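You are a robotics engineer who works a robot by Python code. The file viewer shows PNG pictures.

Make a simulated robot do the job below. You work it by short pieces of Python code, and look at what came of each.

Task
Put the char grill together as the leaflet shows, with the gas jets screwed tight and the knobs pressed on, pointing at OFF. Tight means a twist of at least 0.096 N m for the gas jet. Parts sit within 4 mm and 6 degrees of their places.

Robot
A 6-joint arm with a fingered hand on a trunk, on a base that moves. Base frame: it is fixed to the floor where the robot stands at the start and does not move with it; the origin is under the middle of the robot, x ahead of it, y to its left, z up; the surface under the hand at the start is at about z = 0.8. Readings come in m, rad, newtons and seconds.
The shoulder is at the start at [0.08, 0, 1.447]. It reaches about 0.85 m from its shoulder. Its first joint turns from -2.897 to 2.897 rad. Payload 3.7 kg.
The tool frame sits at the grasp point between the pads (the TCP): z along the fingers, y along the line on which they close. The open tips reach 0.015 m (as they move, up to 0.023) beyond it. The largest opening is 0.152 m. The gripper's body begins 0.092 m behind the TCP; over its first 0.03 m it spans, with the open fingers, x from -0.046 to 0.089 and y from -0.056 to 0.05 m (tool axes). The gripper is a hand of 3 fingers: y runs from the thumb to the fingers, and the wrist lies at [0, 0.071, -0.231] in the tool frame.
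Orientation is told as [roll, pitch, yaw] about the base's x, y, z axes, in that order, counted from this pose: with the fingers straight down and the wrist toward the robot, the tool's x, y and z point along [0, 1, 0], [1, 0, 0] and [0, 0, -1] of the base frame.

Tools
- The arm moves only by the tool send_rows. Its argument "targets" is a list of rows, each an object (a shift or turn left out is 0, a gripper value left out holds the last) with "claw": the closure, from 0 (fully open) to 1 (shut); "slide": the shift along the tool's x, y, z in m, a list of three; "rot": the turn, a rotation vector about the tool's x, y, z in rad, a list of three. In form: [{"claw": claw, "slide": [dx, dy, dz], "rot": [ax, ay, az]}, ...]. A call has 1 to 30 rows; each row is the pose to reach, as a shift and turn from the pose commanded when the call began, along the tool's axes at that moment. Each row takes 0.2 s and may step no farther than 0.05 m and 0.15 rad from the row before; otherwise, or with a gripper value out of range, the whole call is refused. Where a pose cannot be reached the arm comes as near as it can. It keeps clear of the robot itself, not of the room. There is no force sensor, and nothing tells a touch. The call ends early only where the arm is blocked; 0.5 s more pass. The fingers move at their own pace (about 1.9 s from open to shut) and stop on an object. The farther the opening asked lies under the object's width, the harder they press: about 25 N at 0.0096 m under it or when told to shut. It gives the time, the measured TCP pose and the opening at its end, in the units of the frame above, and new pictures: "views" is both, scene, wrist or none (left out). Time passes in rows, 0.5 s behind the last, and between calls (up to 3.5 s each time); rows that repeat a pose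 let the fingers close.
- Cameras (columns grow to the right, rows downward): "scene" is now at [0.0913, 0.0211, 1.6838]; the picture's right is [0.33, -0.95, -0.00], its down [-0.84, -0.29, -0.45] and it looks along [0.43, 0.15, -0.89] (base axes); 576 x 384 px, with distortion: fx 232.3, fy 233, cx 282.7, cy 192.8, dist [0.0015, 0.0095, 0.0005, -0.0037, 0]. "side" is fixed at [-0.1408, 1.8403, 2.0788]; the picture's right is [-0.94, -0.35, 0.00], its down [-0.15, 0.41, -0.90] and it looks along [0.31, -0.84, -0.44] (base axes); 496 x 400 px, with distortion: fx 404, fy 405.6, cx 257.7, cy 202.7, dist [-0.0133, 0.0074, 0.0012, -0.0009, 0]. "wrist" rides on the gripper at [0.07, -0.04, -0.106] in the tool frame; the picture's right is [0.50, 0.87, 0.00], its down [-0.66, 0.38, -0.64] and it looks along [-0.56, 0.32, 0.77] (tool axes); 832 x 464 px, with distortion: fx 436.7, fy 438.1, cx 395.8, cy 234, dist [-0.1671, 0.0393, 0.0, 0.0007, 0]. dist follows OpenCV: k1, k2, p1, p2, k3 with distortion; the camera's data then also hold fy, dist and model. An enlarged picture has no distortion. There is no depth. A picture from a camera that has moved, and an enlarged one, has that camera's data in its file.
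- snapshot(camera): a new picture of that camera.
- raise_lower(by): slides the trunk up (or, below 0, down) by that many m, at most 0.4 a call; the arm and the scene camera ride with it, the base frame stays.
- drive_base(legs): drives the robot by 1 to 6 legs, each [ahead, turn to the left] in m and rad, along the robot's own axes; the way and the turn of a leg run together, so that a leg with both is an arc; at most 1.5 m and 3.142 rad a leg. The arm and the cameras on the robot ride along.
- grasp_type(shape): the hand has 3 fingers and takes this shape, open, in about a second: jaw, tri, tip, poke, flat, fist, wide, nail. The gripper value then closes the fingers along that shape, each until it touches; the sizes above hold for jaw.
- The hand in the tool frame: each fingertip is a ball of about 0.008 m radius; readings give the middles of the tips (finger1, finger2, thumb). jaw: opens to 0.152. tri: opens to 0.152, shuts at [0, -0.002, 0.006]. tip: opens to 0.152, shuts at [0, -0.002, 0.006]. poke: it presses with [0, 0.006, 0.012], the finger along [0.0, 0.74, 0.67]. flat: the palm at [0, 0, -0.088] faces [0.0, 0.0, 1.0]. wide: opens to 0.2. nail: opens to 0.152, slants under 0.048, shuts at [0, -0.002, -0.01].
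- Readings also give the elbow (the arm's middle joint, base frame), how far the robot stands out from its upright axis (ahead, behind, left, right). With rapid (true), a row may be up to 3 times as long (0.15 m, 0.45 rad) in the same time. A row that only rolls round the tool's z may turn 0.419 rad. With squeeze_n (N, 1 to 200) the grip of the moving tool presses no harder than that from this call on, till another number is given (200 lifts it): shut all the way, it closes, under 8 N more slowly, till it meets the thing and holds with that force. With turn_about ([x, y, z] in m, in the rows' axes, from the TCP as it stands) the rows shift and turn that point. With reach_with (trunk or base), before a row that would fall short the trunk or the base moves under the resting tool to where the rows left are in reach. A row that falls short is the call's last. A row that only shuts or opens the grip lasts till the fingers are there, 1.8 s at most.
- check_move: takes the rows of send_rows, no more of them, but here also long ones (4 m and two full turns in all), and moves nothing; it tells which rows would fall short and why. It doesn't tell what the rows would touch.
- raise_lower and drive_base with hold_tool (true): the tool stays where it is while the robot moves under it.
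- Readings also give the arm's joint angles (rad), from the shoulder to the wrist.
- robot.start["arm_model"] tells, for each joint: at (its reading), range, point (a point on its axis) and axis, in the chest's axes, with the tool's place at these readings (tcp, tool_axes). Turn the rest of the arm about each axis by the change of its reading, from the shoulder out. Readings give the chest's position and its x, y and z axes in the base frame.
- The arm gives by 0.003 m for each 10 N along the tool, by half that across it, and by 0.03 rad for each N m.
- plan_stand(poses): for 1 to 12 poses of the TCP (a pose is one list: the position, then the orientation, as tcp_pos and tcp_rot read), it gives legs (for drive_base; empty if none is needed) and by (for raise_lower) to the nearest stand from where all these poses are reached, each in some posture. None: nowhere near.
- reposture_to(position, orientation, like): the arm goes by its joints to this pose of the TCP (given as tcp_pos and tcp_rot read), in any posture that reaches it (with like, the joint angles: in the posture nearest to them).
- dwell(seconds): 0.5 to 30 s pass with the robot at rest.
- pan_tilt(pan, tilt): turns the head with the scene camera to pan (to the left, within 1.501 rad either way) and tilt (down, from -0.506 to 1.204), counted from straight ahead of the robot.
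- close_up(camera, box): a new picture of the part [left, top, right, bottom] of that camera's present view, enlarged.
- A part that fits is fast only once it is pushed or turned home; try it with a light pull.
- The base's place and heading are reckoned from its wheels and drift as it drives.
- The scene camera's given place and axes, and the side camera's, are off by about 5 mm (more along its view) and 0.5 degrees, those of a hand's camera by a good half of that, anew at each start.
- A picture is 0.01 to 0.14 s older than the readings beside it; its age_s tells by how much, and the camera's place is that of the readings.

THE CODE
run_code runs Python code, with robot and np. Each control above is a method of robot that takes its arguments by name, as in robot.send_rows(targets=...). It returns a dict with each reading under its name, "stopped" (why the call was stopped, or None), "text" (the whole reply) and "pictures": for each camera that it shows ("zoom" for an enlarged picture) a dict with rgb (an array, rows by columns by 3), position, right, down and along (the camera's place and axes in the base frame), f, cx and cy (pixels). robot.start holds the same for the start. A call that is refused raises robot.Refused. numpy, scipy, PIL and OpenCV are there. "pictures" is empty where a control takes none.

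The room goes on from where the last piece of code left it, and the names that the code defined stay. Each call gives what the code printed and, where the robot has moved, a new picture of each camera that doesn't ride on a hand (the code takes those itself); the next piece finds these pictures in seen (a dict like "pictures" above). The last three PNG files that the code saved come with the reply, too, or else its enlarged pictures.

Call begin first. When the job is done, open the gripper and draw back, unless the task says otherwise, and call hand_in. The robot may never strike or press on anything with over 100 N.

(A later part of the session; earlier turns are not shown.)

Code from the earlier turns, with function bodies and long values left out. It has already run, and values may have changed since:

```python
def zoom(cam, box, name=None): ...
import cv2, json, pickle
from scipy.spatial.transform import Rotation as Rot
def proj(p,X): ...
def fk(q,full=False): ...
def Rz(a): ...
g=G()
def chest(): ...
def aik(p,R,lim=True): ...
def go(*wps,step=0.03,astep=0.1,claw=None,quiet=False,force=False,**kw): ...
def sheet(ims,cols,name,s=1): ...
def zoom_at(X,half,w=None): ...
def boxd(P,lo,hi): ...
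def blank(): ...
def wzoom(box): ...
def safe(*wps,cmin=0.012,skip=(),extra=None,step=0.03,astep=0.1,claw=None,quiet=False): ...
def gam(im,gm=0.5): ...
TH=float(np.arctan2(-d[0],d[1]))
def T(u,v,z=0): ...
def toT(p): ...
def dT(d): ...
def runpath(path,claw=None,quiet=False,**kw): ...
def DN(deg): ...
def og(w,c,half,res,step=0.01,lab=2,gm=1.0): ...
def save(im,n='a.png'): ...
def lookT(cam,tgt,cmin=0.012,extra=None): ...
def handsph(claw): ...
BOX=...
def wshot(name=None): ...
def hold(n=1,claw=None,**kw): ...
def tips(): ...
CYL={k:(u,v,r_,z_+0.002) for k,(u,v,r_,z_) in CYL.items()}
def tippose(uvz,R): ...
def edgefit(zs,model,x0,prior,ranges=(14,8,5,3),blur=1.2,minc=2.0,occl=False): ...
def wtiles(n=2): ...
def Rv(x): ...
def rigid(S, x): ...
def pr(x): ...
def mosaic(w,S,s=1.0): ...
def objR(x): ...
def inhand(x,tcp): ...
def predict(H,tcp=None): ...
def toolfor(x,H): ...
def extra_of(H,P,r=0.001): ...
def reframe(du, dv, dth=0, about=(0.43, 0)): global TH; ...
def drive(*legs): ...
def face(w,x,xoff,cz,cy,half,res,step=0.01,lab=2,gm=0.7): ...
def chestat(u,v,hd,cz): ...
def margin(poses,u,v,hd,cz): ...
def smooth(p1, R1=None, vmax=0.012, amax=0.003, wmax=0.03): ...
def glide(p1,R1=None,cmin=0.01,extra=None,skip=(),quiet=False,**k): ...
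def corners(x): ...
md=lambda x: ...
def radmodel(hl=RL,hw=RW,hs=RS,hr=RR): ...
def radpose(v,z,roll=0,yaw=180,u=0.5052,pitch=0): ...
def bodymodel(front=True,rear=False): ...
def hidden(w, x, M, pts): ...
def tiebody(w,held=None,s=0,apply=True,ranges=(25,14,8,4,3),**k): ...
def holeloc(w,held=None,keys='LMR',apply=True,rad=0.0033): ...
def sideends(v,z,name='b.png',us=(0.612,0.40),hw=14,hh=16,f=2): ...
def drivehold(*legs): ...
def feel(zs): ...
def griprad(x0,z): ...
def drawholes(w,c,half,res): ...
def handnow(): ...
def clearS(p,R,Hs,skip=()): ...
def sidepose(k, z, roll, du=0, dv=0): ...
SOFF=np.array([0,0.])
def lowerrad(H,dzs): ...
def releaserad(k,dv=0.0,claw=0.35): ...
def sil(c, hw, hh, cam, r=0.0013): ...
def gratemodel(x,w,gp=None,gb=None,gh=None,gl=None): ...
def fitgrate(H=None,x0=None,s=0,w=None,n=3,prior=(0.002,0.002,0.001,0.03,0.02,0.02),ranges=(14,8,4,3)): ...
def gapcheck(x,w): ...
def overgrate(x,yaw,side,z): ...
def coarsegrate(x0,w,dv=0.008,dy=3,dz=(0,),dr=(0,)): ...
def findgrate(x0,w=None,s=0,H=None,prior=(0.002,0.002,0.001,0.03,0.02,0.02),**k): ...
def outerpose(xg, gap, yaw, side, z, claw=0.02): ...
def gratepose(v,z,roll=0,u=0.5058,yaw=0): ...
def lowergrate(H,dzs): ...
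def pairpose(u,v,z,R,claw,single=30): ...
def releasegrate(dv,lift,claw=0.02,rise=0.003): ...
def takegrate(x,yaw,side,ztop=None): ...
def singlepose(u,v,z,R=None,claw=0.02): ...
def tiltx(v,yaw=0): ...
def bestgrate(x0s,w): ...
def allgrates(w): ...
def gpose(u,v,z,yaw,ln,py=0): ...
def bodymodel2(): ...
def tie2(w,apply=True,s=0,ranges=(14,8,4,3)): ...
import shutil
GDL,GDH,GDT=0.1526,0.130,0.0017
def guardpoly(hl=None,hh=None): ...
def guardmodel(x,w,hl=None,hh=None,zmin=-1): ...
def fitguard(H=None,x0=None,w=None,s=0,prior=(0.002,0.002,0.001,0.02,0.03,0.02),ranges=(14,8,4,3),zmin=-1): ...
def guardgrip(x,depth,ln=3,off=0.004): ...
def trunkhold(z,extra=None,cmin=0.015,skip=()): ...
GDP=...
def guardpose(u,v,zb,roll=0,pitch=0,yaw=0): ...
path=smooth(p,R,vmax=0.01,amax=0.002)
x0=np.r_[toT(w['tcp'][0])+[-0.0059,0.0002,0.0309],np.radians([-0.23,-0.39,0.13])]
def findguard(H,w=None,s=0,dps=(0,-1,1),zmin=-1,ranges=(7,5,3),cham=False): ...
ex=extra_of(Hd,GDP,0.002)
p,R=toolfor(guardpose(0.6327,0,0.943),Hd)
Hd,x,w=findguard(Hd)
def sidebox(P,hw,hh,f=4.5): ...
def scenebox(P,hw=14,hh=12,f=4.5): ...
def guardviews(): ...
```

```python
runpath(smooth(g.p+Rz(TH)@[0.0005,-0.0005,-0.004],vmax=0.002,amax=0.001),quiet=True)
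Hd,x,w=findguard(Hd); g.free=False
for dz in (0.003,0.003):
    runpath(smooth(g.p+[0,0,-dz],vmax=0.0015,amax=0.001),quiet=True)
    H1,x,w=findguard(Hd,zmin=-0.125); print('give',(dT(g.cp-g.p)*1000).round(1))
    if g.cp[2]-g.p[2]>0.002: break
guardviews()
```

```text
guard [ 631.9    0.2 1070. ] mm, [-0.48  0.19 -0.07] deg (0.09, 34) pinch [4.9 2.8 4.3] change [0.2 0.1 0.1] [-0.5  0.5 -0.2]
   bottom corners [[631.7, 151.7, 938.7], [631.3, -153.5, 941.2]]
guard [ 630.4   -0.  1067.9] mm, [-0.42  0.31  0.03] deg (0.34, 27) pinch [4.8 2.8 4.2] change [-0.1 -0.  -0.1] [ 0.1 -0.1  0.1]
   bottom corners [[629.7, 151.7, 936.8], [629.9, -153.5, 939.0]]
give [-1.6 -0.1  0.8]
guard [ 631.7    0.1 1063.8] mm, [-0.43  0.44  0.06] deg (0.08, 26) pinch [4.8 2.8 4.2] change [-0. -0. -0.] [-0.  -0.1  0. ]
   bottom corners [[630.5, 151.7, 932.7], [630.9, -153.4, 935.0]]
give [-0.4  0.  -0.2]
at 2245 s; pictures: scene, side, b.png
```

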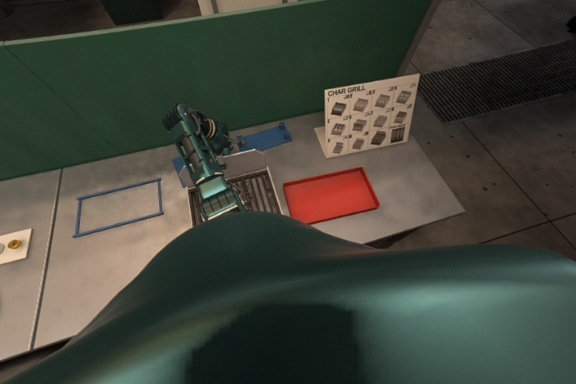

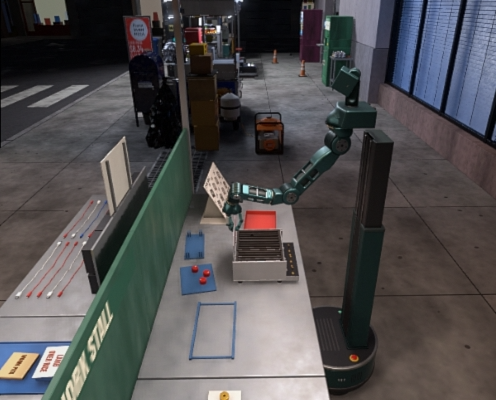

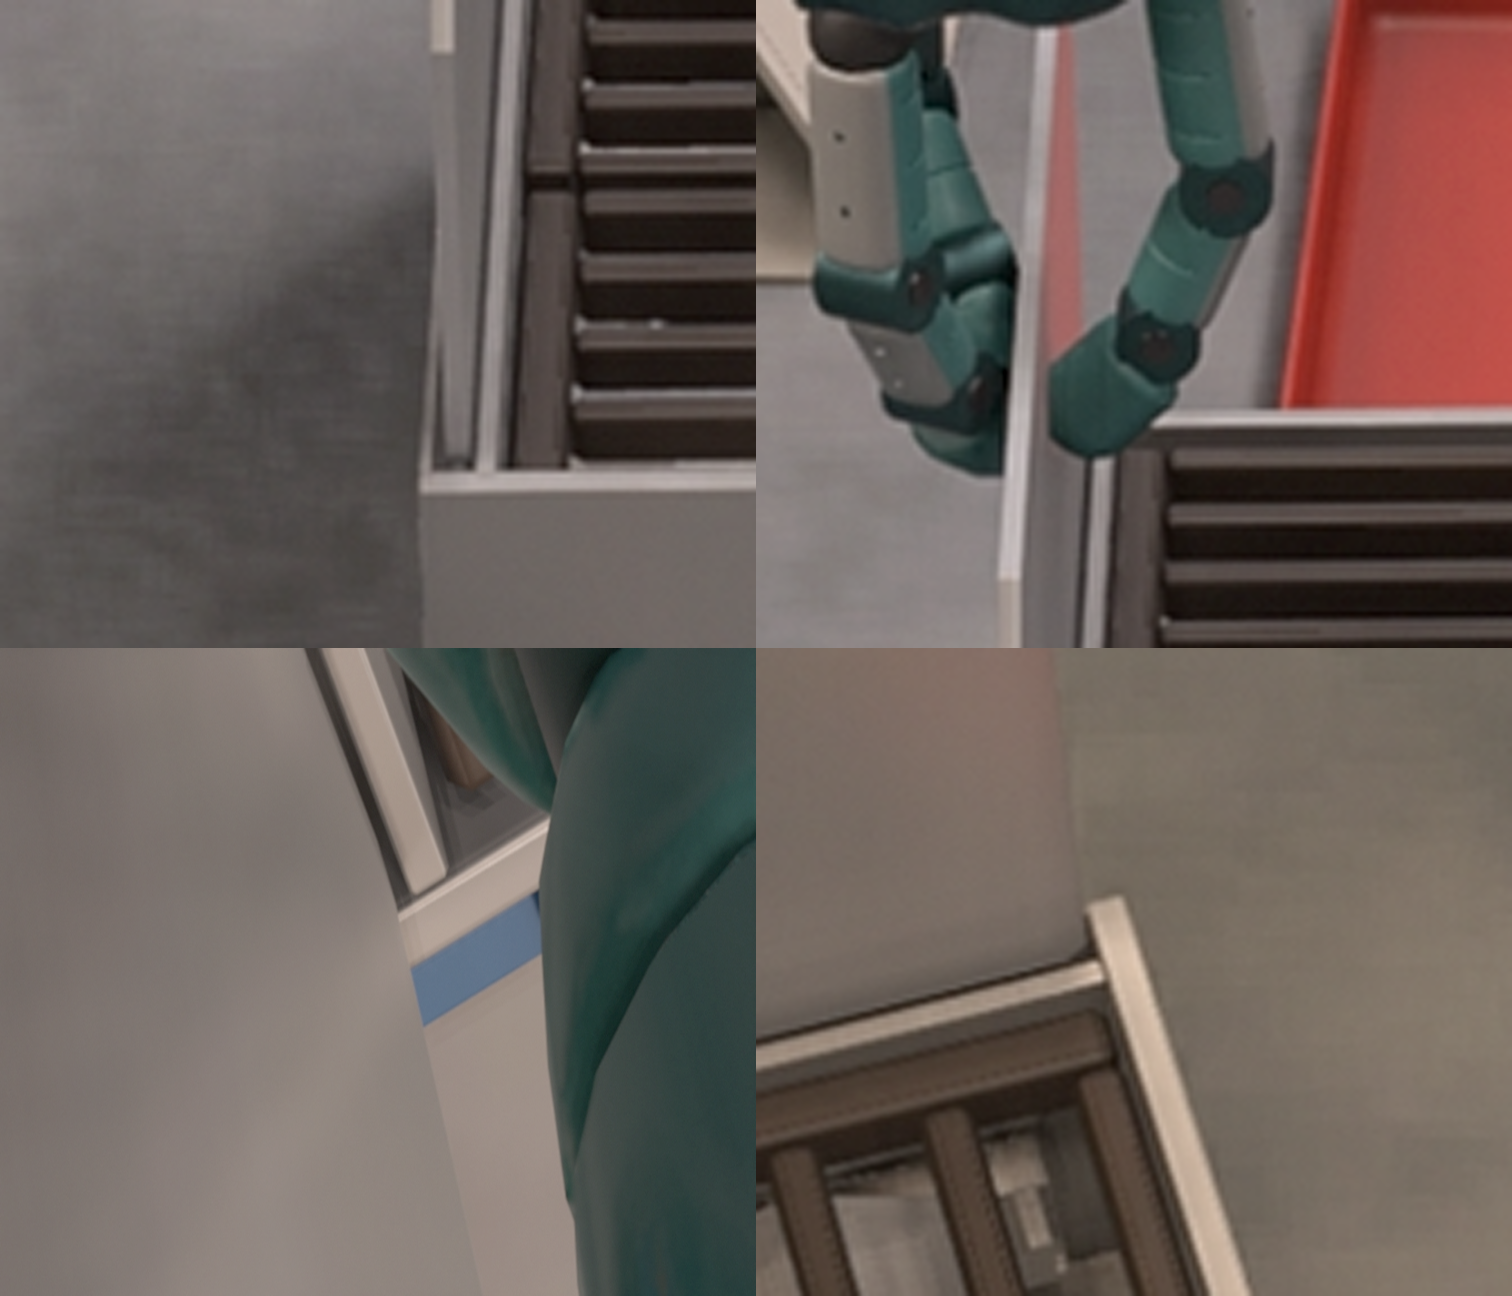

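```python
p0=g.p.copy()
for dz in (0.005,0.011,0.018,0.025,0.031,0.0345,0.0365,0.038,0.0395,0.041,0.0425,0.044):
    runpath(smooth(p0+Rz(TH)@[-0.0007,0,-dz],vmax=0.002,amax=0.001),quiet=True)
    H1,x,w=findguard(Hd,zmin=-0.11+dz); e=dT(g.cp-g.p); print('  dz',dz,'give',(e*1000).round(1))
    if e[2]>0.0022 or np.abs(e[:2]).max()>0.0035: break
guardviews()
```

```text
guard [ 630.5    0.6 1060. ] mm, [-0.34  0.38  0.02] deg (0.04, 25) pinch [4.8 2.8 4.2] change [-0. -0. -0.] [ 0.  -0.1  0. ]
   bottom corners [[629.6, 152.4, 929.1], [629.7, -152.8, 930.9]]
  dz 0.005 give [-0.8  0.5  1. ]
guard [ 631.    -0.6 1053.9] mm, [-0.42  0.37  0.07] deg (0.09, 23) pinch [4.8 2.7 4.2] change [-0. -0. -0.] [ 0.  -0.1  0.1]
   bottom corners [[630.0, 151.0, 922.8], [630.4, -154.1, 925.1]]
  dz 0.011 give [-0.3 -0.7  0.9]
guard [ 631.6    0.5 1046.6] mm, [-0.46  0.37  0.  ] deg (0.36, 24) pinch [4.8 2.7 4.3] change [-0. -0. -0.] [-0.  -0.1 -0. ]
   bottom corners [[630.7, 152.1, 915.4], [630.8, -153.1, 917.9]]
  dz 0.018 give [0.2 0.4 0.6]
guard [ 630.3    0.2 1039.4] mm, [-0.38  0.32  0.05] deg (0.04, 24) pinch [4.9 2.8 4.3] change [ 0.  0. -0.] [ 0.  -0.2  0. ]
   bottom corners [[629.4, 151.9, 908.4], [629.7, -153.3, 910.4]]
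  dz 0.025 give [-1.   0.1  0.4]
guard [ 630.6    1.2 1034.2] mm, [-0.43  0.35 -0.05] deg (0.12, 23) pinch [4.9 2.8 4.3] change [0. 0. 0.] [ 0.  -0.1  0. ]
   bottom corners [[629.9, 152.8, 903.1], [629.6, -152.4, 905.3]]
  dz 0.031 give [-0.7  1.   1.2]
guard [ 629.7    0.5 1029.6] mm, [-0.4   0.26 -0.05] deg (0.04, 22) pinch [4.9 2.8 4.3] change [0. 0. 0.] [ 0.  -0.3  0. ]
   bottom corners [[629.2, 152.2, 898.5], [629.0, -153.0, 900.7]]
  dz 0.0345 give [-1.5  0.4  0.1]
guard [ 630.5    0.7 1028.7] mm, [-0.41  0.17  0.12] deg (0.12, 23) pinch [4.8 2.8 4.2] change [-0.  0. -0.] [ 0.1 -0.3  0.1]
   bottom corners [[629.8, 152.3, 897.6], [630.5, -152.9, 899.8]]
  dz 0.0365 give [-0.7  0.5  1.2]
guard [ 630.4    0.1 1027. ] mm, [-0.49  0.28  0.  ] deg (0.12, 23) pinch [4.9 2.8 4.3] change [0. 0. 0.] [-0.  -0.2 -0. ]
   bottom corners [[629.7, 151.6, 895.7], [629.8, -153.6, 898.3]]
  dz 0.038 give [-0.8 -0.1  1. ]
guard [ 631.1    0.6 1026.4] mm, [-0.34  0.57  0.03] deg (0.12, 23) pinch [4.9 2.8 4.3] change [0.1 0.  0. ] [0.1 0.1 0. ]
   bottom corners [[629.7, 152.4, 895.5], [629.9, -152.8, 897.3]]
  dz 0.0395 give [-0.2  0.5  2. ]
guard [ 631.4    0.6 1026.1] mm, [-0.38  0.86  0.03] deg (0.12, 22) pinch [4.9 2.8 4.2] change [ 0.  0. -0.] [0.1 0.4 0. ]
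   bottom corners [[629.3, 152.3, 895.1], [629.5, -152.9, 897.2]]
  dz 0.041 give [-0.2  0.5  3.1]
at 2257 s; pictures: scene, side, b.png
```

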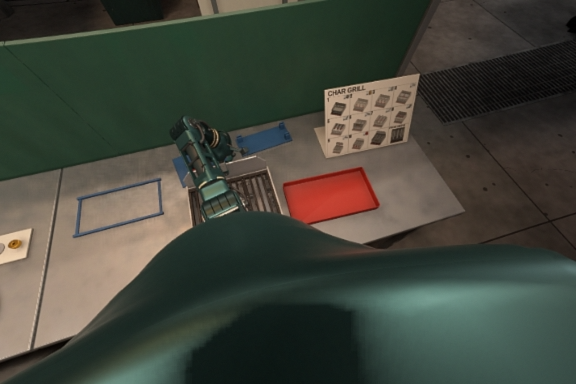

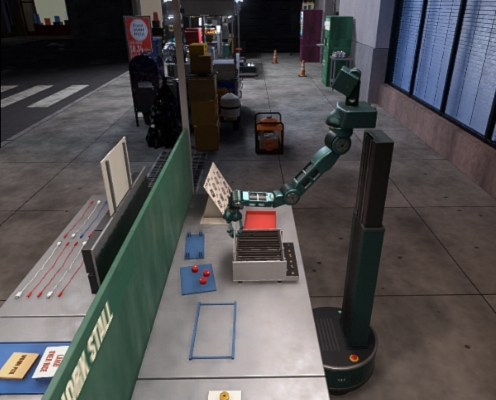

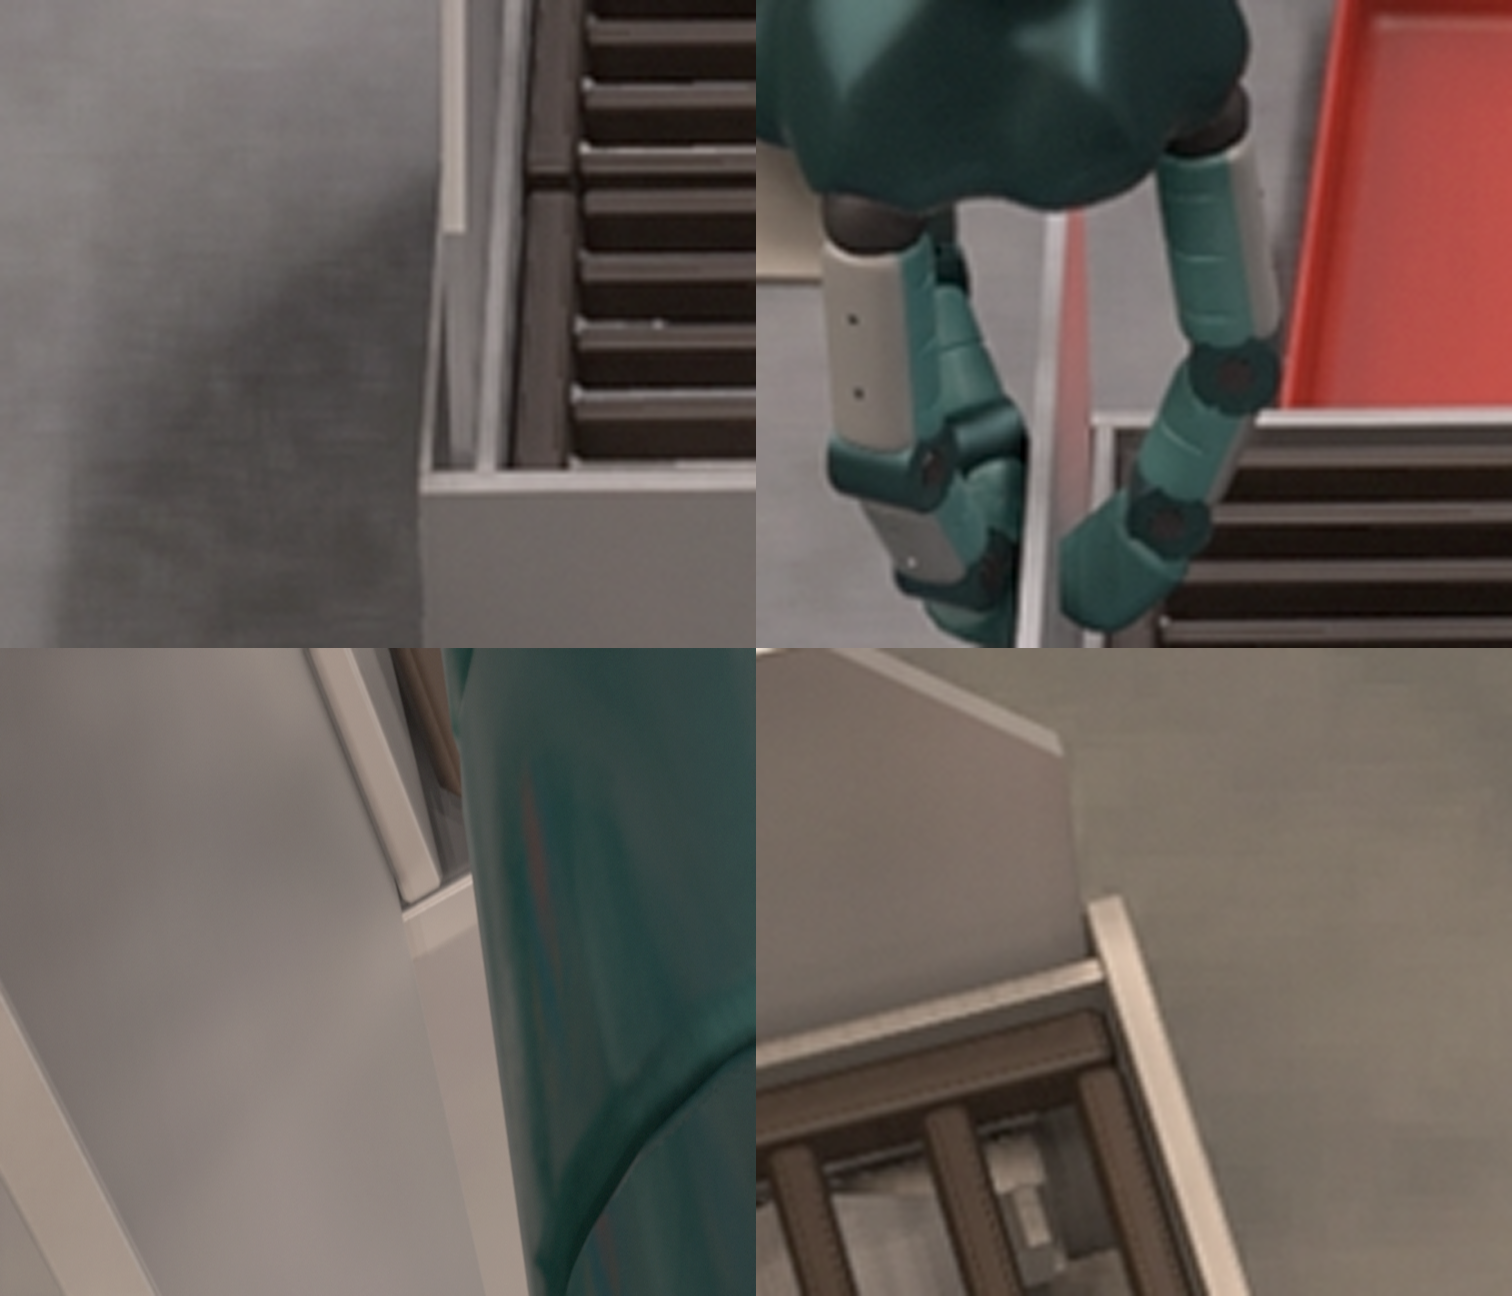

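```python
runpath(smooth(g.p+[0,0,0.002],vmax=0.001,amax=0.001),quiet=True)
hold(4,0.72); print(tips()); g.free=True
BOX['guard']=([0.628,-0.153,0.8],[0.635,0.153,1.027])
go((g.p+[0,0,0.055],None),step=0.008,quiet=True)
safe((g.p+Rz(TH)@[-0.05,0,0.02],None),cmin=0.003,step=0.015,quiet=True)
lookT((0.40,-0.02,1.20),(0.63,0.0,0.96))
hold(3,0.0)
w=wtiles(3); _,xgd,_=fitguard(x0=guardpose(0.631,0,0.896),w=w,zmin=-0.08,s=0.6); tie2(w,apply=False,ranges=(8,5,3))
save(face(w,xgd,-0.0017,-0.05,0,(0.07,0.17),0.0002),'b.png')
```

```text
tips [[26.6, 14.8, 6.6], [-26.0, 14.9, 7.3], [0.1, -29.8, 5.8]] circle c [0.3 0.3] r 30.1 w 43.2
at T [ 0.4904 -0.0174  1.1034] yaw 109.2 d [-0.3  0.3  1.6] da [7. 0. 1.] w 0.0432 cz 1.4725
guard [ 631.1    1.6 1024.2] mm, [-0.26  0.27  0.3 ] deg (0.03, 39) sd [0.2 0.4 0.1 3.  4.8 3. ] in hand [-124.3   27.1   99.7] 
body [497.6  -0.2 899.5] mm, [-0.01  0.42  0.38] deg (0.23, 112) sd [0.1 0.1 0.3 1.  3.4 1. ]
at 2268 s; pictures: scene, side, a.png, b.png
```

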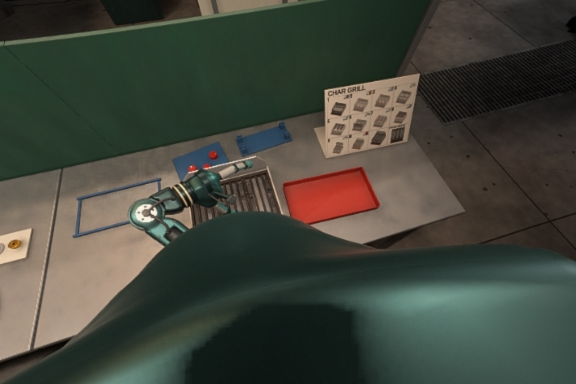

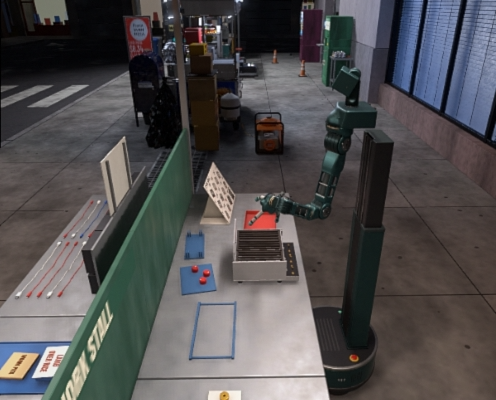

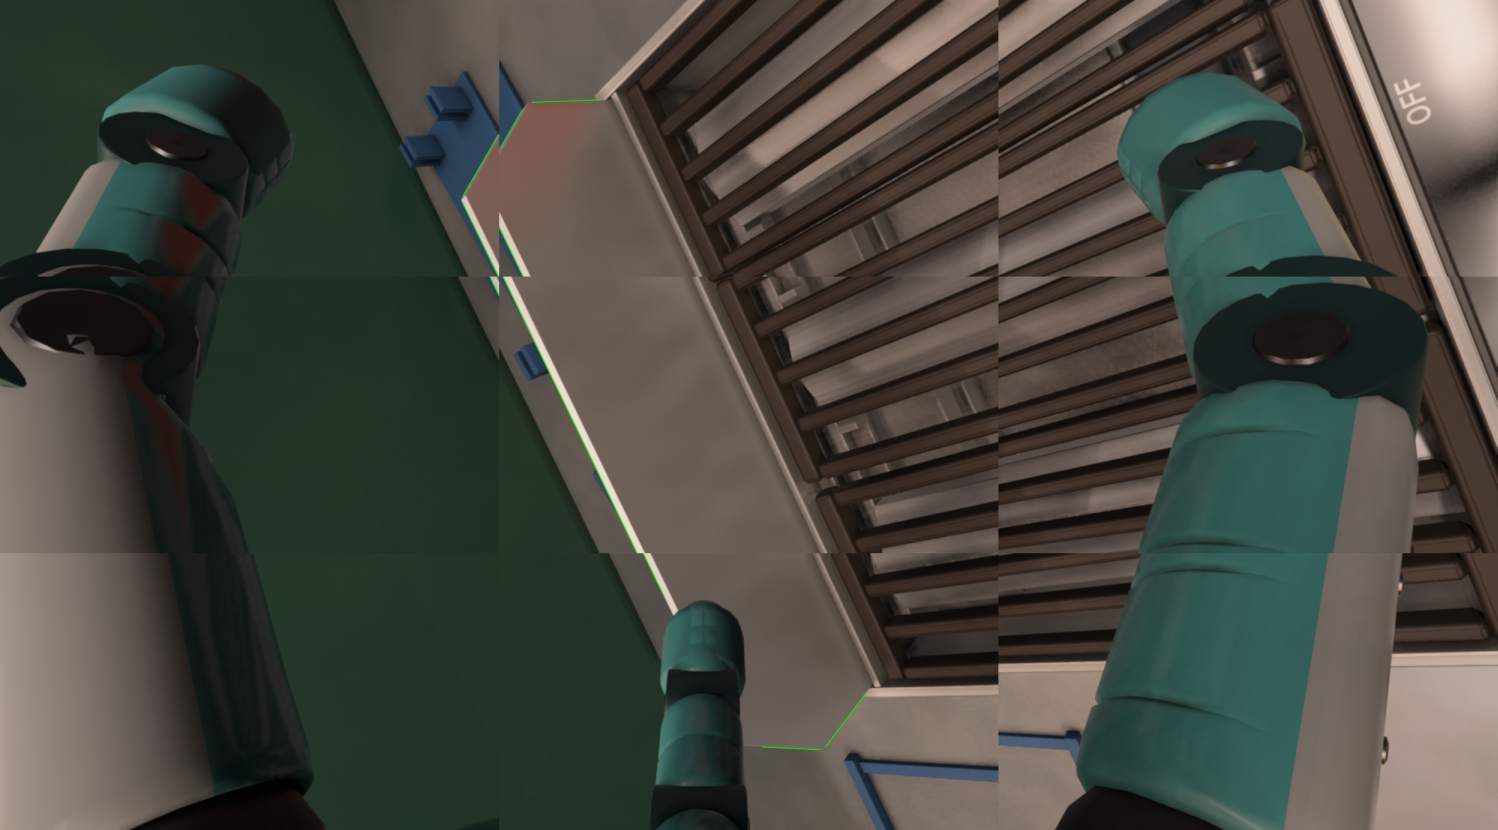

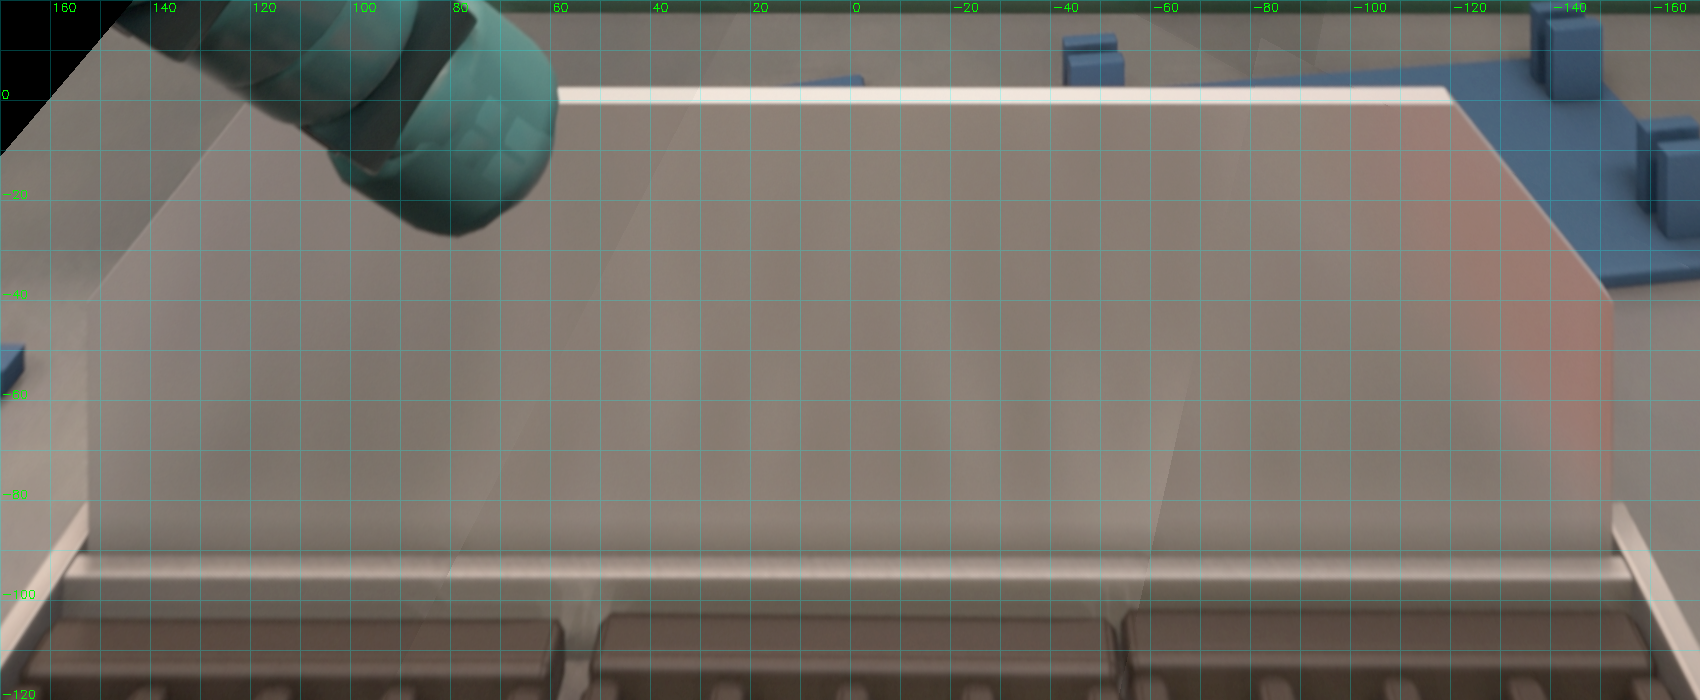

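```python
BOX['guard']=([0.628,-0.135,0.8],[0.635,0.135,1.027]); BOX['guardS']=([0.628,-0.153,0.8],[0.635,0.153,1.005])
print(CYL, BOX['front'],BOX['frontU'],BOX['panel'])
_chest0=chest
def clearat(poses,u,v,hd,cz,claw,skip=()):
    c,C=chestat(u,v,hd,cz); H=handsph(claw); best=(9,None); m=9
    for p,R in poses:
        so=[s for s in aik(C.T@(p-c),C.T@R) if s[2]==(1,-1)]
        if not so: return -1,(0,None)
        q=so[0][0]; m=min(m,so[0][1],q[3]-0.3); pts=fk(q,True)[2]; e=c+C@pts[2]; wr=c+C@pts[4]
        P=np.vstack([p+H[:,:3]@R.T]+[e+(wr-e)*t for t in np.linspace(0,1,9)]); rad=np.r_[H[:,3],np.linspace(0.06,0.045,9)]; Q=toT(P)
        for k,(lo,hi) in BOX.items():
            if k in skip: continue
            d=(boxd(Q,lo,hi)-rad).min()
            if d<best[0]: best=(round(float(d),3),k)
    return round(float(m),2),best
KN={'A':(0.792,0.154,17),'B':(0.779,0.092,157),'C':(0.843,0.054,-106)}
def bestcz(poses,u,v,claw=0.68,skip=('mat','table','panel')):
    r=[(clearat(poses,u,v,0,cz,claw,skip),round(cz,2)) for cz in np.arange(1.2,1.481,0.04)]
    r=[a for a in r if a[0][0]>0.05]
    if not r: return None
    a=max(r,key=lambda a:min(a[0][0]/8,a[0][1][0])); return a[0][0],a[0][1],float(a[1])
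for v in (0.1,0.17,0.25,0.33):
    print('base v',v)
    for k,yaw in (('A',137),('B',120),('C',134)):
        print('   pick',k,bestcz([tippose((KN[k][0],KN[k][1],z),DN(yaw)) for z in (0.825,0.87)],0.21,v))
    for u in (0.21,0.1,0.0,-0.1):
        for yaw in (120,-120,0):
            r=[bestcz([tippose((0.338,sv,z),DN(yaw)) for z in (0.862,0.90)],u,v) for sv in (0.102,0,-0.102)]
            if any(r): print('   place u',u,'yaw',yaw,[(a[0],a[2]) if a else None for a in r])
blank()
```

```text
{'knA': (0.7922, 0.154, 0.018, 0.833), 'knB': (0.7793, 0.0916, 0.018, 0.833), 'knC': (0.8433, 0.0536, 0.018, 0.833), 'jM': (0.4284, 0.0, 0.014, 0.869), 'jL': (0.4284, 0.1022, 0.014, 0.869), 'jR': (0.4284, -0.1022, 0.014, 0.869)} ([0.383, -0.152, 0.8], [0.387, 0.152, 0.937]) ([0.387, -0.139, 0.8], [0.3955, 0.139, 0.92]) ([0.303, -0.16, 0.8], [0.378, 0.16, 0.8457])
base v 0.1
   pick A (0.31, (0.044, 'guard'), 1.44)
   pick B (0.38, (0.029, 'guard'), 1.44)
   pick C (0.48, (0.017, 'guard'), 1.36)
   place u 0.21 yaw 120 [None, (0.06, 1.4), (0.19, 1.4)]
   place u 0.1 yaw 120 [(0.18, 1.4), (0.16, 1.4), (0.06, 1.44)]
   place u 0.1 yaw -120 [(0.18, 1.4), (0.1, 1.48), None]
   place u 0.0 yaw 120 [(0.13, 1.36), (0.16, 1.32), (0.15, 1.28)]
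   place u 0.0 yaw -120 [(0.13, 1.36), (0.15, 1.44), (0.14, 1.48)]
   place u -0.1 yaw 120 [(0.09, 1.32), (0.1, 1.28), (0.1, 1.24)]
   place u -0.1 yaw -120 [(0.1, 1.32), (0.08, 1.36), (0.11, 1.4)]
base v 0.17
   pick A (0.43, (0.047, 'guard'), 1.44)
   pick B (0.41, (0.03, 'guard'), 1.44)
   pick C (0.43, (0.021, 'guard'), 1.36)
   place u 0.21 yaw 120 [(0.21, 1.44), (0.14, 1.4), (0.11, 1.32)]
   place u 0.21 yaw 0 [None, None, (0.08, 1.48)]
   place u 0.1 yaw 120 [(0.15, 1.4), (0.1, 1.36), None]
   place u 0.1 yaw -120 [(0.06, 1.44), None, None]
   place u 0.0 yaw 120 [(0.13, 1.32), (0.12, 1.28), (0.07, 1.32)]
   place u 0.0 yaw -120 [(0.1, 1.4), (0.17, 1.48), (0.13, 1.48)]
   place u -0.1 yaw 120 [(0.06, 1.28), (0.06, 1.24), (0.09, 1.2)]
   place u -0.1 yaw -120 [(0.12, 1.36), (0.12, 1.4), (0.11, 1.4)]
base v 0.25
   pick A (0.42, (0.058, 'guard'), 1.44)
   pick B (0.28, (0.04, 'guard'), 1.44)
   pick C (0.17, (0.042, 'guard'), 1.36)
   place u 0.21 yaw 120 [(0.11, 1.4), (0.17, 1.36), (0.16, 1.28)]
   place u 0.21 yaw 0 [None, (0.06, 1.48), (0.06, 1.44)]
   place u 0.1 yaw 120 [(0.07, 1.36), None, None]
   place u 0.1 yaw 0 [None, None, (0.09, 1.48)]
   place u 0.0 yaw 120 [(0.09, 1.28), (0.07, 1.28), None]
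   place u 0.0 yaw -120 [(0.08, 1.44), (0.13, 1.48), (0.08, 1.44)]
   place u -0.1 yaw 120 [(0.16, 1.28), (0.17, 1.24), (0.06, 1.2)]
   place u -0.1 yaw -120 [(0.14, 1.4), (0.1, 1.4), (0.09, 1.36)]
base v 0.33
   pick A (0.42, (0.06, 'guard'), 1.4)
   pick B (0.37, (0.039, 'guard'), 1.4)
   pick C (0.28, (0.014, 'guard'), 1.28)
   place u 0.21 yaw 120 [(0.11, 1.36), (0.15, 1.28), (0.16, 1.24)]
   place u 0.21 yaw 0 [None, (0.15, 1.48), (0.09, 1.4)]
   place u 0.1 yaw 120 [None, None, (0.07, 1.4)]
   place u 0.1 yaw 0 [None, None, (0.17, 1.44)]
   place u 0.0 yaw 120 [(0.11, 1.28), (0.06, 1.48), None]
   place u 0.0 yaw -120 [(0.13, 1.48), (0.18, 1.48), None]
   place u 0.0 yaw 0 [None, (0.1, 1.48), None]
   place u -0.1 yaw 120 [(0.14, 1.24), (0.08, 1.2), (0.06, 1.36)]
   place u -0.1 yaw -120 [(0.1, 1.4), (0.17, 1.4), None]
at 2268 s; pictures: a.png
```

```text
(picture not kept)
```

```python
def bestcz(poses,u,v,claw=0.68,skip=('mat','table','panel','front','frontU','frontL','postLo','postRo','postLi','postRi','wallL','wallR','handle','drip','manif'),cmin=0.025):
    r=[(clearat(poses,u,v,0,cz,claw,skip),round(cz,2)) for cz in np.arange(1.24,1.481,0.04)]
    r=[a for a in r if a[0][0]>0.03 and a[0][1][0]>cmin]
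    if not r: return None
    a=max(r,key=lambda a:a[0][0]); return a[0][0],float(a[1])
for v in (0.17,0.25,0.32,0.39):
  for u in (0.21,0.15):
    print('base',u,v)
    for k in 'ABC':
        ys=[(y,bestcz([tippose((KN[k][0],KN[k][1],z),DN(y)) for z in (0.825,0.87)],u,v)) for y in range(-180,180,20)]
        print('   pick',k,[(y,)+r for y,r in ys if r and r[0]>0.12])
    for yaw in (120,-120,0):
        r=[bestcz([tippose((0.338,sv,z),DN(yaw)) for z in (0.862,0.90)],u,v) for sv in (0.102,0,-0.102)]
        if any(r): print('   place yaw',yaw,r)
blank()
```

```text
base 0.21 0.17
   pick A [(-100, 0.22, 1.4), (-80, 0.2, 1.36), (80, 0.22, 1.36), (100, 0.37, 1.36), (120, 0.57, 1.4), (140, 0.69, 1.4), (160, 0.33, 1.44)]
   pick B [(-160, 0.17, 1.48), (-100, 0.18, 1.4), (-80, 0.13, 1.36), (100, 0.49, 1.4), (120, 0.41, 1.44), (140, 0.14, 1.48)]
   pick C [(-180, 0.18, 1.4), (-140, 0.17, 1.36), (100, 0.23, 1.32), (120, 0.25, 1.36)]
base 0.15 0.17
   pick A [(80, 0.14, 1.24), (100, 0.35, 1.28), (120, 0.45, 1.32), (140, 0.43, 1.36), (160, 0.25, 1.4)]
   pick B []
   pick C []
base 0.21 0.25
   pick A [(-140, 0.17, 1.44), (-120, 0.3, 1.4), (-100, 0.3, 1.36), (80, 0.31, 1.36), (100, 0.47, 1.36), (120, 0.63, 1.36), (140, 0.52, 1.4)]
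   pick B [(80, 0.37, 1.36), (100, 0.4, 1.4), (120, 0.28, 1.44)]
   pick C [(-180, 0.25, 1.36), (140, 0.24, 1.36)]
base 0.15 0.25
   pick A [(80, 0.21, 1.24), (100, 0.39, 1.28), (120, 0.56, 1.28), (140, 0.48, 1.32), (160, 0.14, 1.4)]
   pick B [(100, 0.2, 1.32), (120, 0.21, 1.36)]
   pick C []
base 0.21 0.32
   pick A [(-180, 0.3, 1.44), (-140, 0.25, 1.4), (-120, 0.27, 1.36), (-100, 0.2, 1.32), (80, 0.31, 1.32), (100, 0.53, 1.36), (120, 0.71, 1.36), (140, 0.37, 1.4)]
   pick B [(60, 0.15, 1.28), (80, 0.39, 1.32), (100, 0.54, 1.32), (120, 0.42, 1.4)]
   pick C [(100, 0.19, 1.24), (140, 0.16, 1.32)]
base 0.15 0.32
   pick A [(100, 0.44, 1.24), (120, 0.55, 1.24), (140, 0.37, 1.32)]
   pick B [(100, 0.23, 1.28), (120, 0.28, 1.32)]
   pick C []
base 0.21 0.39
   pick A [(-180, 0.31, 1.4), (80, 0.34, 1.28), (100, 0.56, 1.32), (120, 0.55, 1.32), (140, 0.24, 1.4)]
   pick B [(60, 0.19, 1.24), (80, 0.38, 1.28), (100, 0.58, 1.28), (120, 0.45, 1.32)]
   pick C []
base 0.15 0.39
   pick A [(-180, 0.17, 1.32), (100, 0.22, 1.24), (120, 0.51, 1.24), (140, 0.23, 1.32)]
   pick B []
   pick C []
at 2268 s; pictures: a.png
```

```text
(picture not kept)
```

```python
for v in (0.17,0.25,0.32,0.39):
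  for u in (0.21,0.15,0.08,0.0):
    for yaw in (120,-120,0):
        r=[max((margin([tippose((0.338,sv,z),DN(yaw)) for z in (0.862,0.90)],u,v,0,cz)[0],float(round(cz,2))) for cz in np.arange(1.28,1.481,0.04)) for sv in (0.102,0,-0.102)]
        if max(a[0] for a in r)>0.15: print('base',u,v,'yaw',yaw,r)
print(margin([tippose((0.338,0,0.862),DN(120))],0.21,0.25,0,1.48))
blank()
```

```text
base 0.21 0.17 yaw 120 [(0.3, 1.48), (0.38, 1.48), (0.39, 1.48)]
base 0.15 0.17 yaw 120 [(0.4, 1.48), (-1, 1.48), (0.09, 1.48)]
base 0.08 0.17 yaw 120 [(0.48, 1.48), (0.32, 1.48), (-1, 1.48)]
base 0.08 0.17 yaw -120 [(0.22, 1.48), (0.02, 1.48), (-1, 1.48)]
base 0.0 0.17 yaw 120 [(0.65, 1.48), (0.52, 1.48), (0.19, 1.48)]
base 0.0 0.17 yaw -120 [(0.33, 1.48), (0.17, 1.48), (0.13, 1.48)]
base 0.21 0.25 yaw 120 [(0.36, 1.48), (0.39, 1.48), (0.41, 1.48)]
base 0.21 0.25 yaw 0 [(-1, 1.48), (0.06, 1.48), (0.18, 1.48)]
base 0.15 0.25 yaw 120 [(0.07, 1.48), (0.05, 1.48), (0.19, 1.48)]
base 0.08 0.25 yaw 120 [(0.44, 1.48), (0.0, 1.48), (-1, 1.48)]
base 0.0 0.25 yaw 120 [(0.6, 1.48), (0.25, 1.48), (0.02, 1.48)]
base 0.0 0.25 yaw -120 [(0.19, 1.48), (0.13, 1.48), (0.1, 1.48)]
base 0.21 0.32 yaw 120 [(0.39, 1.48), (0.4, 1.48), (0.44, 1.48)]
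base 0.21 0.32 yaw 0 [(0.02, 1.48), (0.14, 1.48), (0.31, 1.48)]
base 0.15 0.32 yaw 120 [(-1, 1.48), (0.15, 1.48), (0.26, 1.48)]
base 0.15 0.32 yaw 0 [(-1, 1.48), (0.06, 1.48), (0.28, 1.48)]
base 0.0 0.32 yaw 120 [(0.35, 1.48), (0.08, 1.48), (-1, 1.48)]
base 0.0 0.32 yaw -120 [(0.13, 1.48), (0.17, 1.48), (-1, 1.48)]
base 0.21 0.39 yaw 120 [(0.4, 1.48), (0.42, 1.48), (0.5, 1.48)]
base 0.21 0.39 yaw 0 [(0.1, 1.48), (0.24, 1.48), (0.25, 1.4)]
base 0.15 0.39 yaw 120 [(0.11, 1.48), (0.22, 1.48), (0.34, 1.48)]
base 0.15 0.39 yaw 0 [(0.01, 1.48), (0.2, 1.48), (0.12, 1.4)]
base 0.08 0.39 yaw 0 [(-1, 1.48), (0.2, 1.48), (0.03, 1.32)]
(0.45, array([ 1.51, -0.31,  0.  ,  1.84,  0.37, -0.92,  2.55]))
at 2268 s; pictures: a.png
```

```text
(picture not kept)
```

```python
safe((T(0.52,-0.05,1.12),g.R),quiet=True)
try:
    lookT((0.52,-0.42,1.13),(0.78,-0.70,0.93))
except Exception as e: print(e)
w=wtiles(3); save(gam(w['rgb'],0.8),'a.png'); print(toT(w['position']))
```

```text
no look pose []
[ 0.4302 -0.0503  1.2152]
at 2269 s; pictures: scene, side, a.png
```

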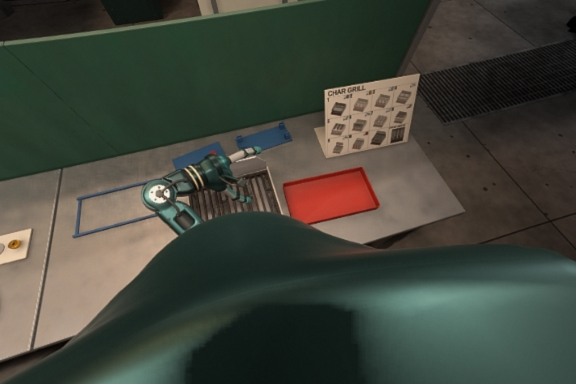

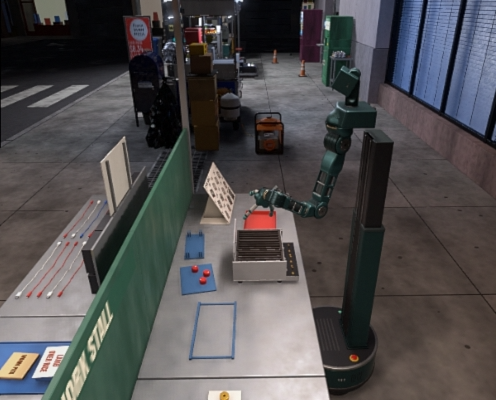

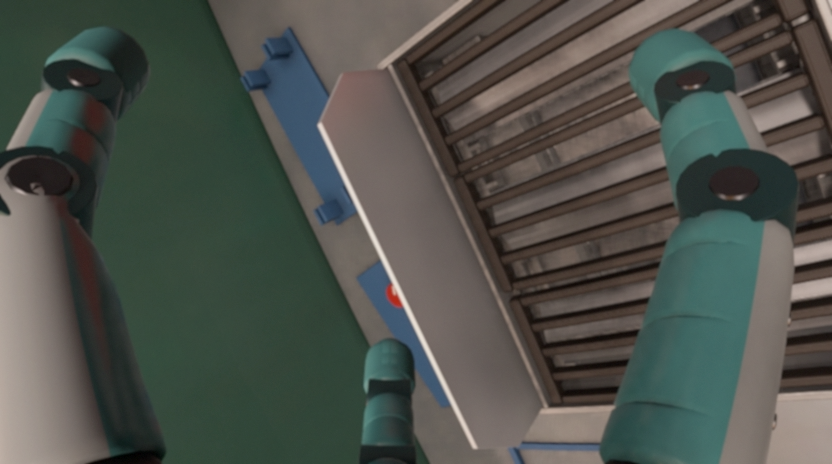

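```python
done=False
for cam in [(0.46,-0.40,1.18),(0.42,-0.35,1.2),(0.40,-0.45,1.2),(0.36,-0.40,1.15)]:
    try:
        lookT(cam,(0.76,-0.70,0.90),cmin=0.04); done=True; break
    except Exception as e: print(cam,e)
w=wshot(); save(gam(w['rgb'],0.8),'a.png')
z=zoom('scene',[322,85,422,155]); save(cv2.resize(z['rgb'],None,fx=2.5,fy=2.5,interpolation=cv2.INTER_CUBIC),'b.png')
```

```text
at T [ 0.5301 -0.4833  1.1055] yaw 55.1 d [-3.6 -1.   0.6] da [-2.  1. -6.] w 0.1498 cz 1.4725
at 2272 s; pictures: scene, side, a.png, b.png
```

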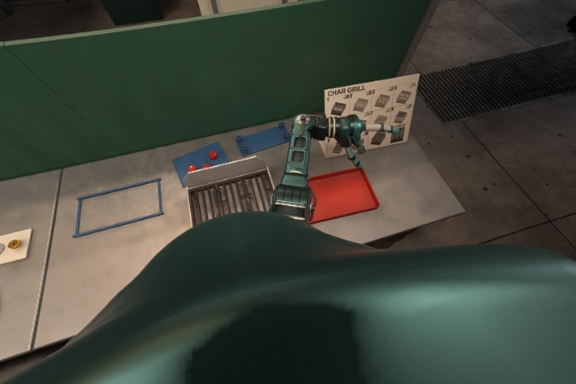

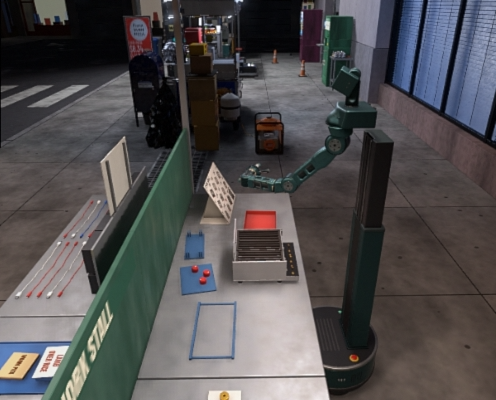

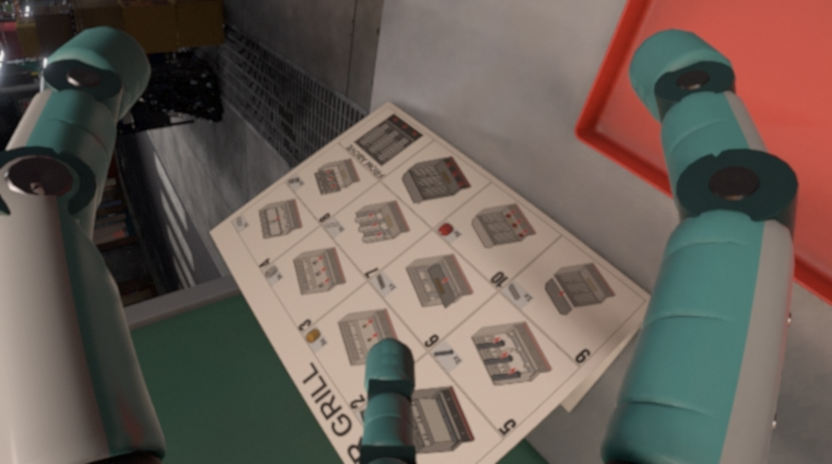

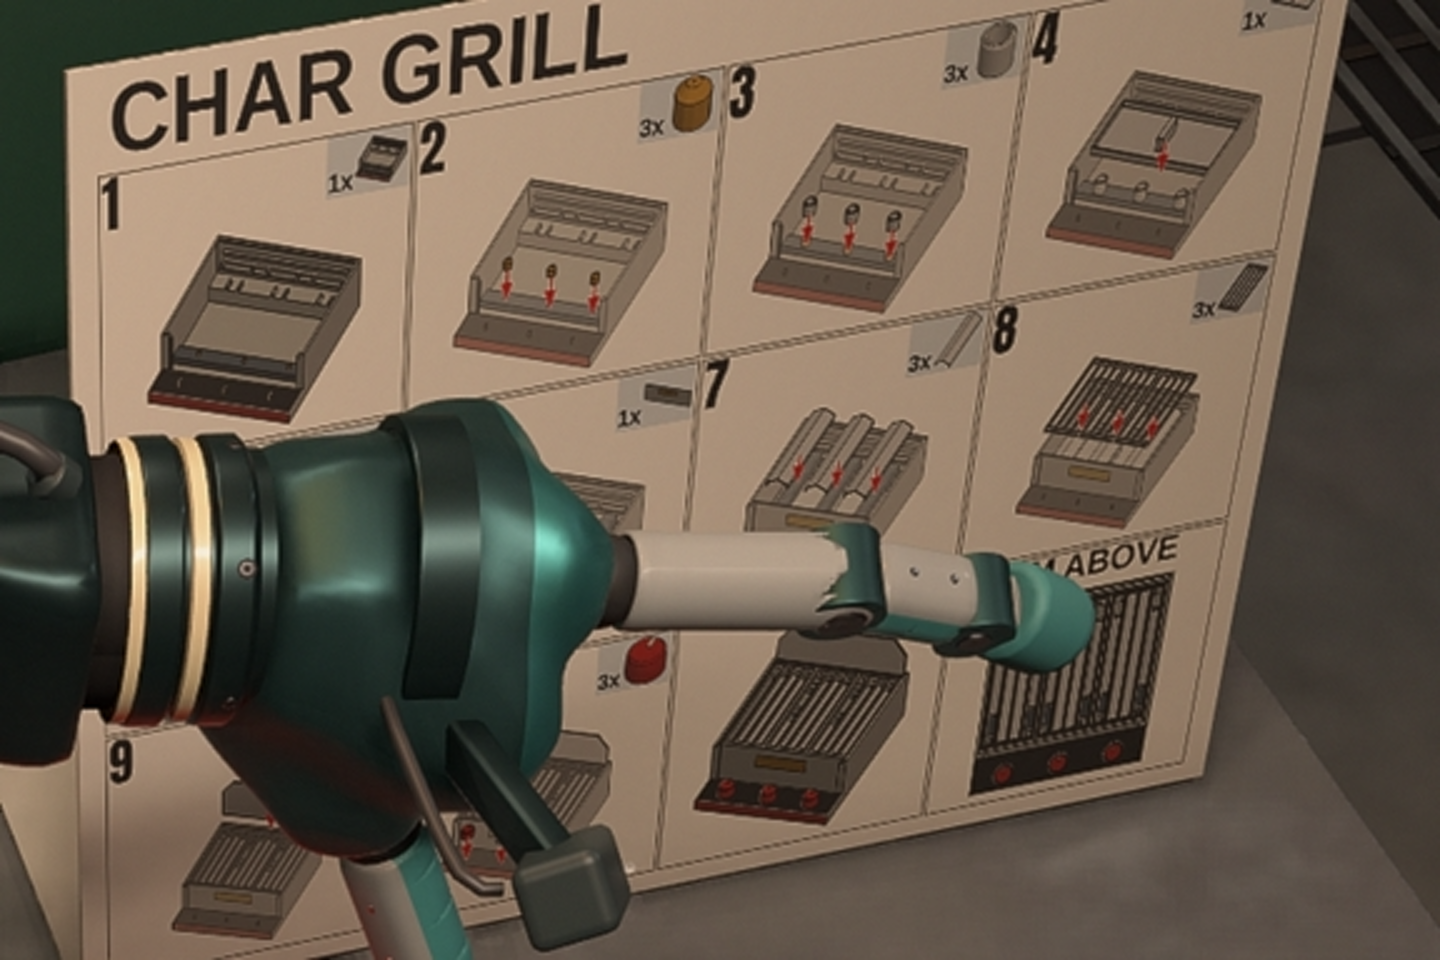

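```python
ims=[]
for c in [(578,287),(502,226),(437,180),(387,140)]:
    z=wzoom([c[0]-60,c[1]-50,c[0]+60,c[1]+50]); im=z['rgb']; Hh,Ww=im.shape[:2]
    M=cv2.getRotationMatrix2D((Ww/2,Hh/2),-138,1.35); ims.append(cv2.warpAffine(gam(im,0.7),M,(Ww,Hh),flags=cv2.INTER_CUBIC))
sheet(ims,2,'a.png',1.2)
```

```text
at 2272 s; pictures: a.png
```

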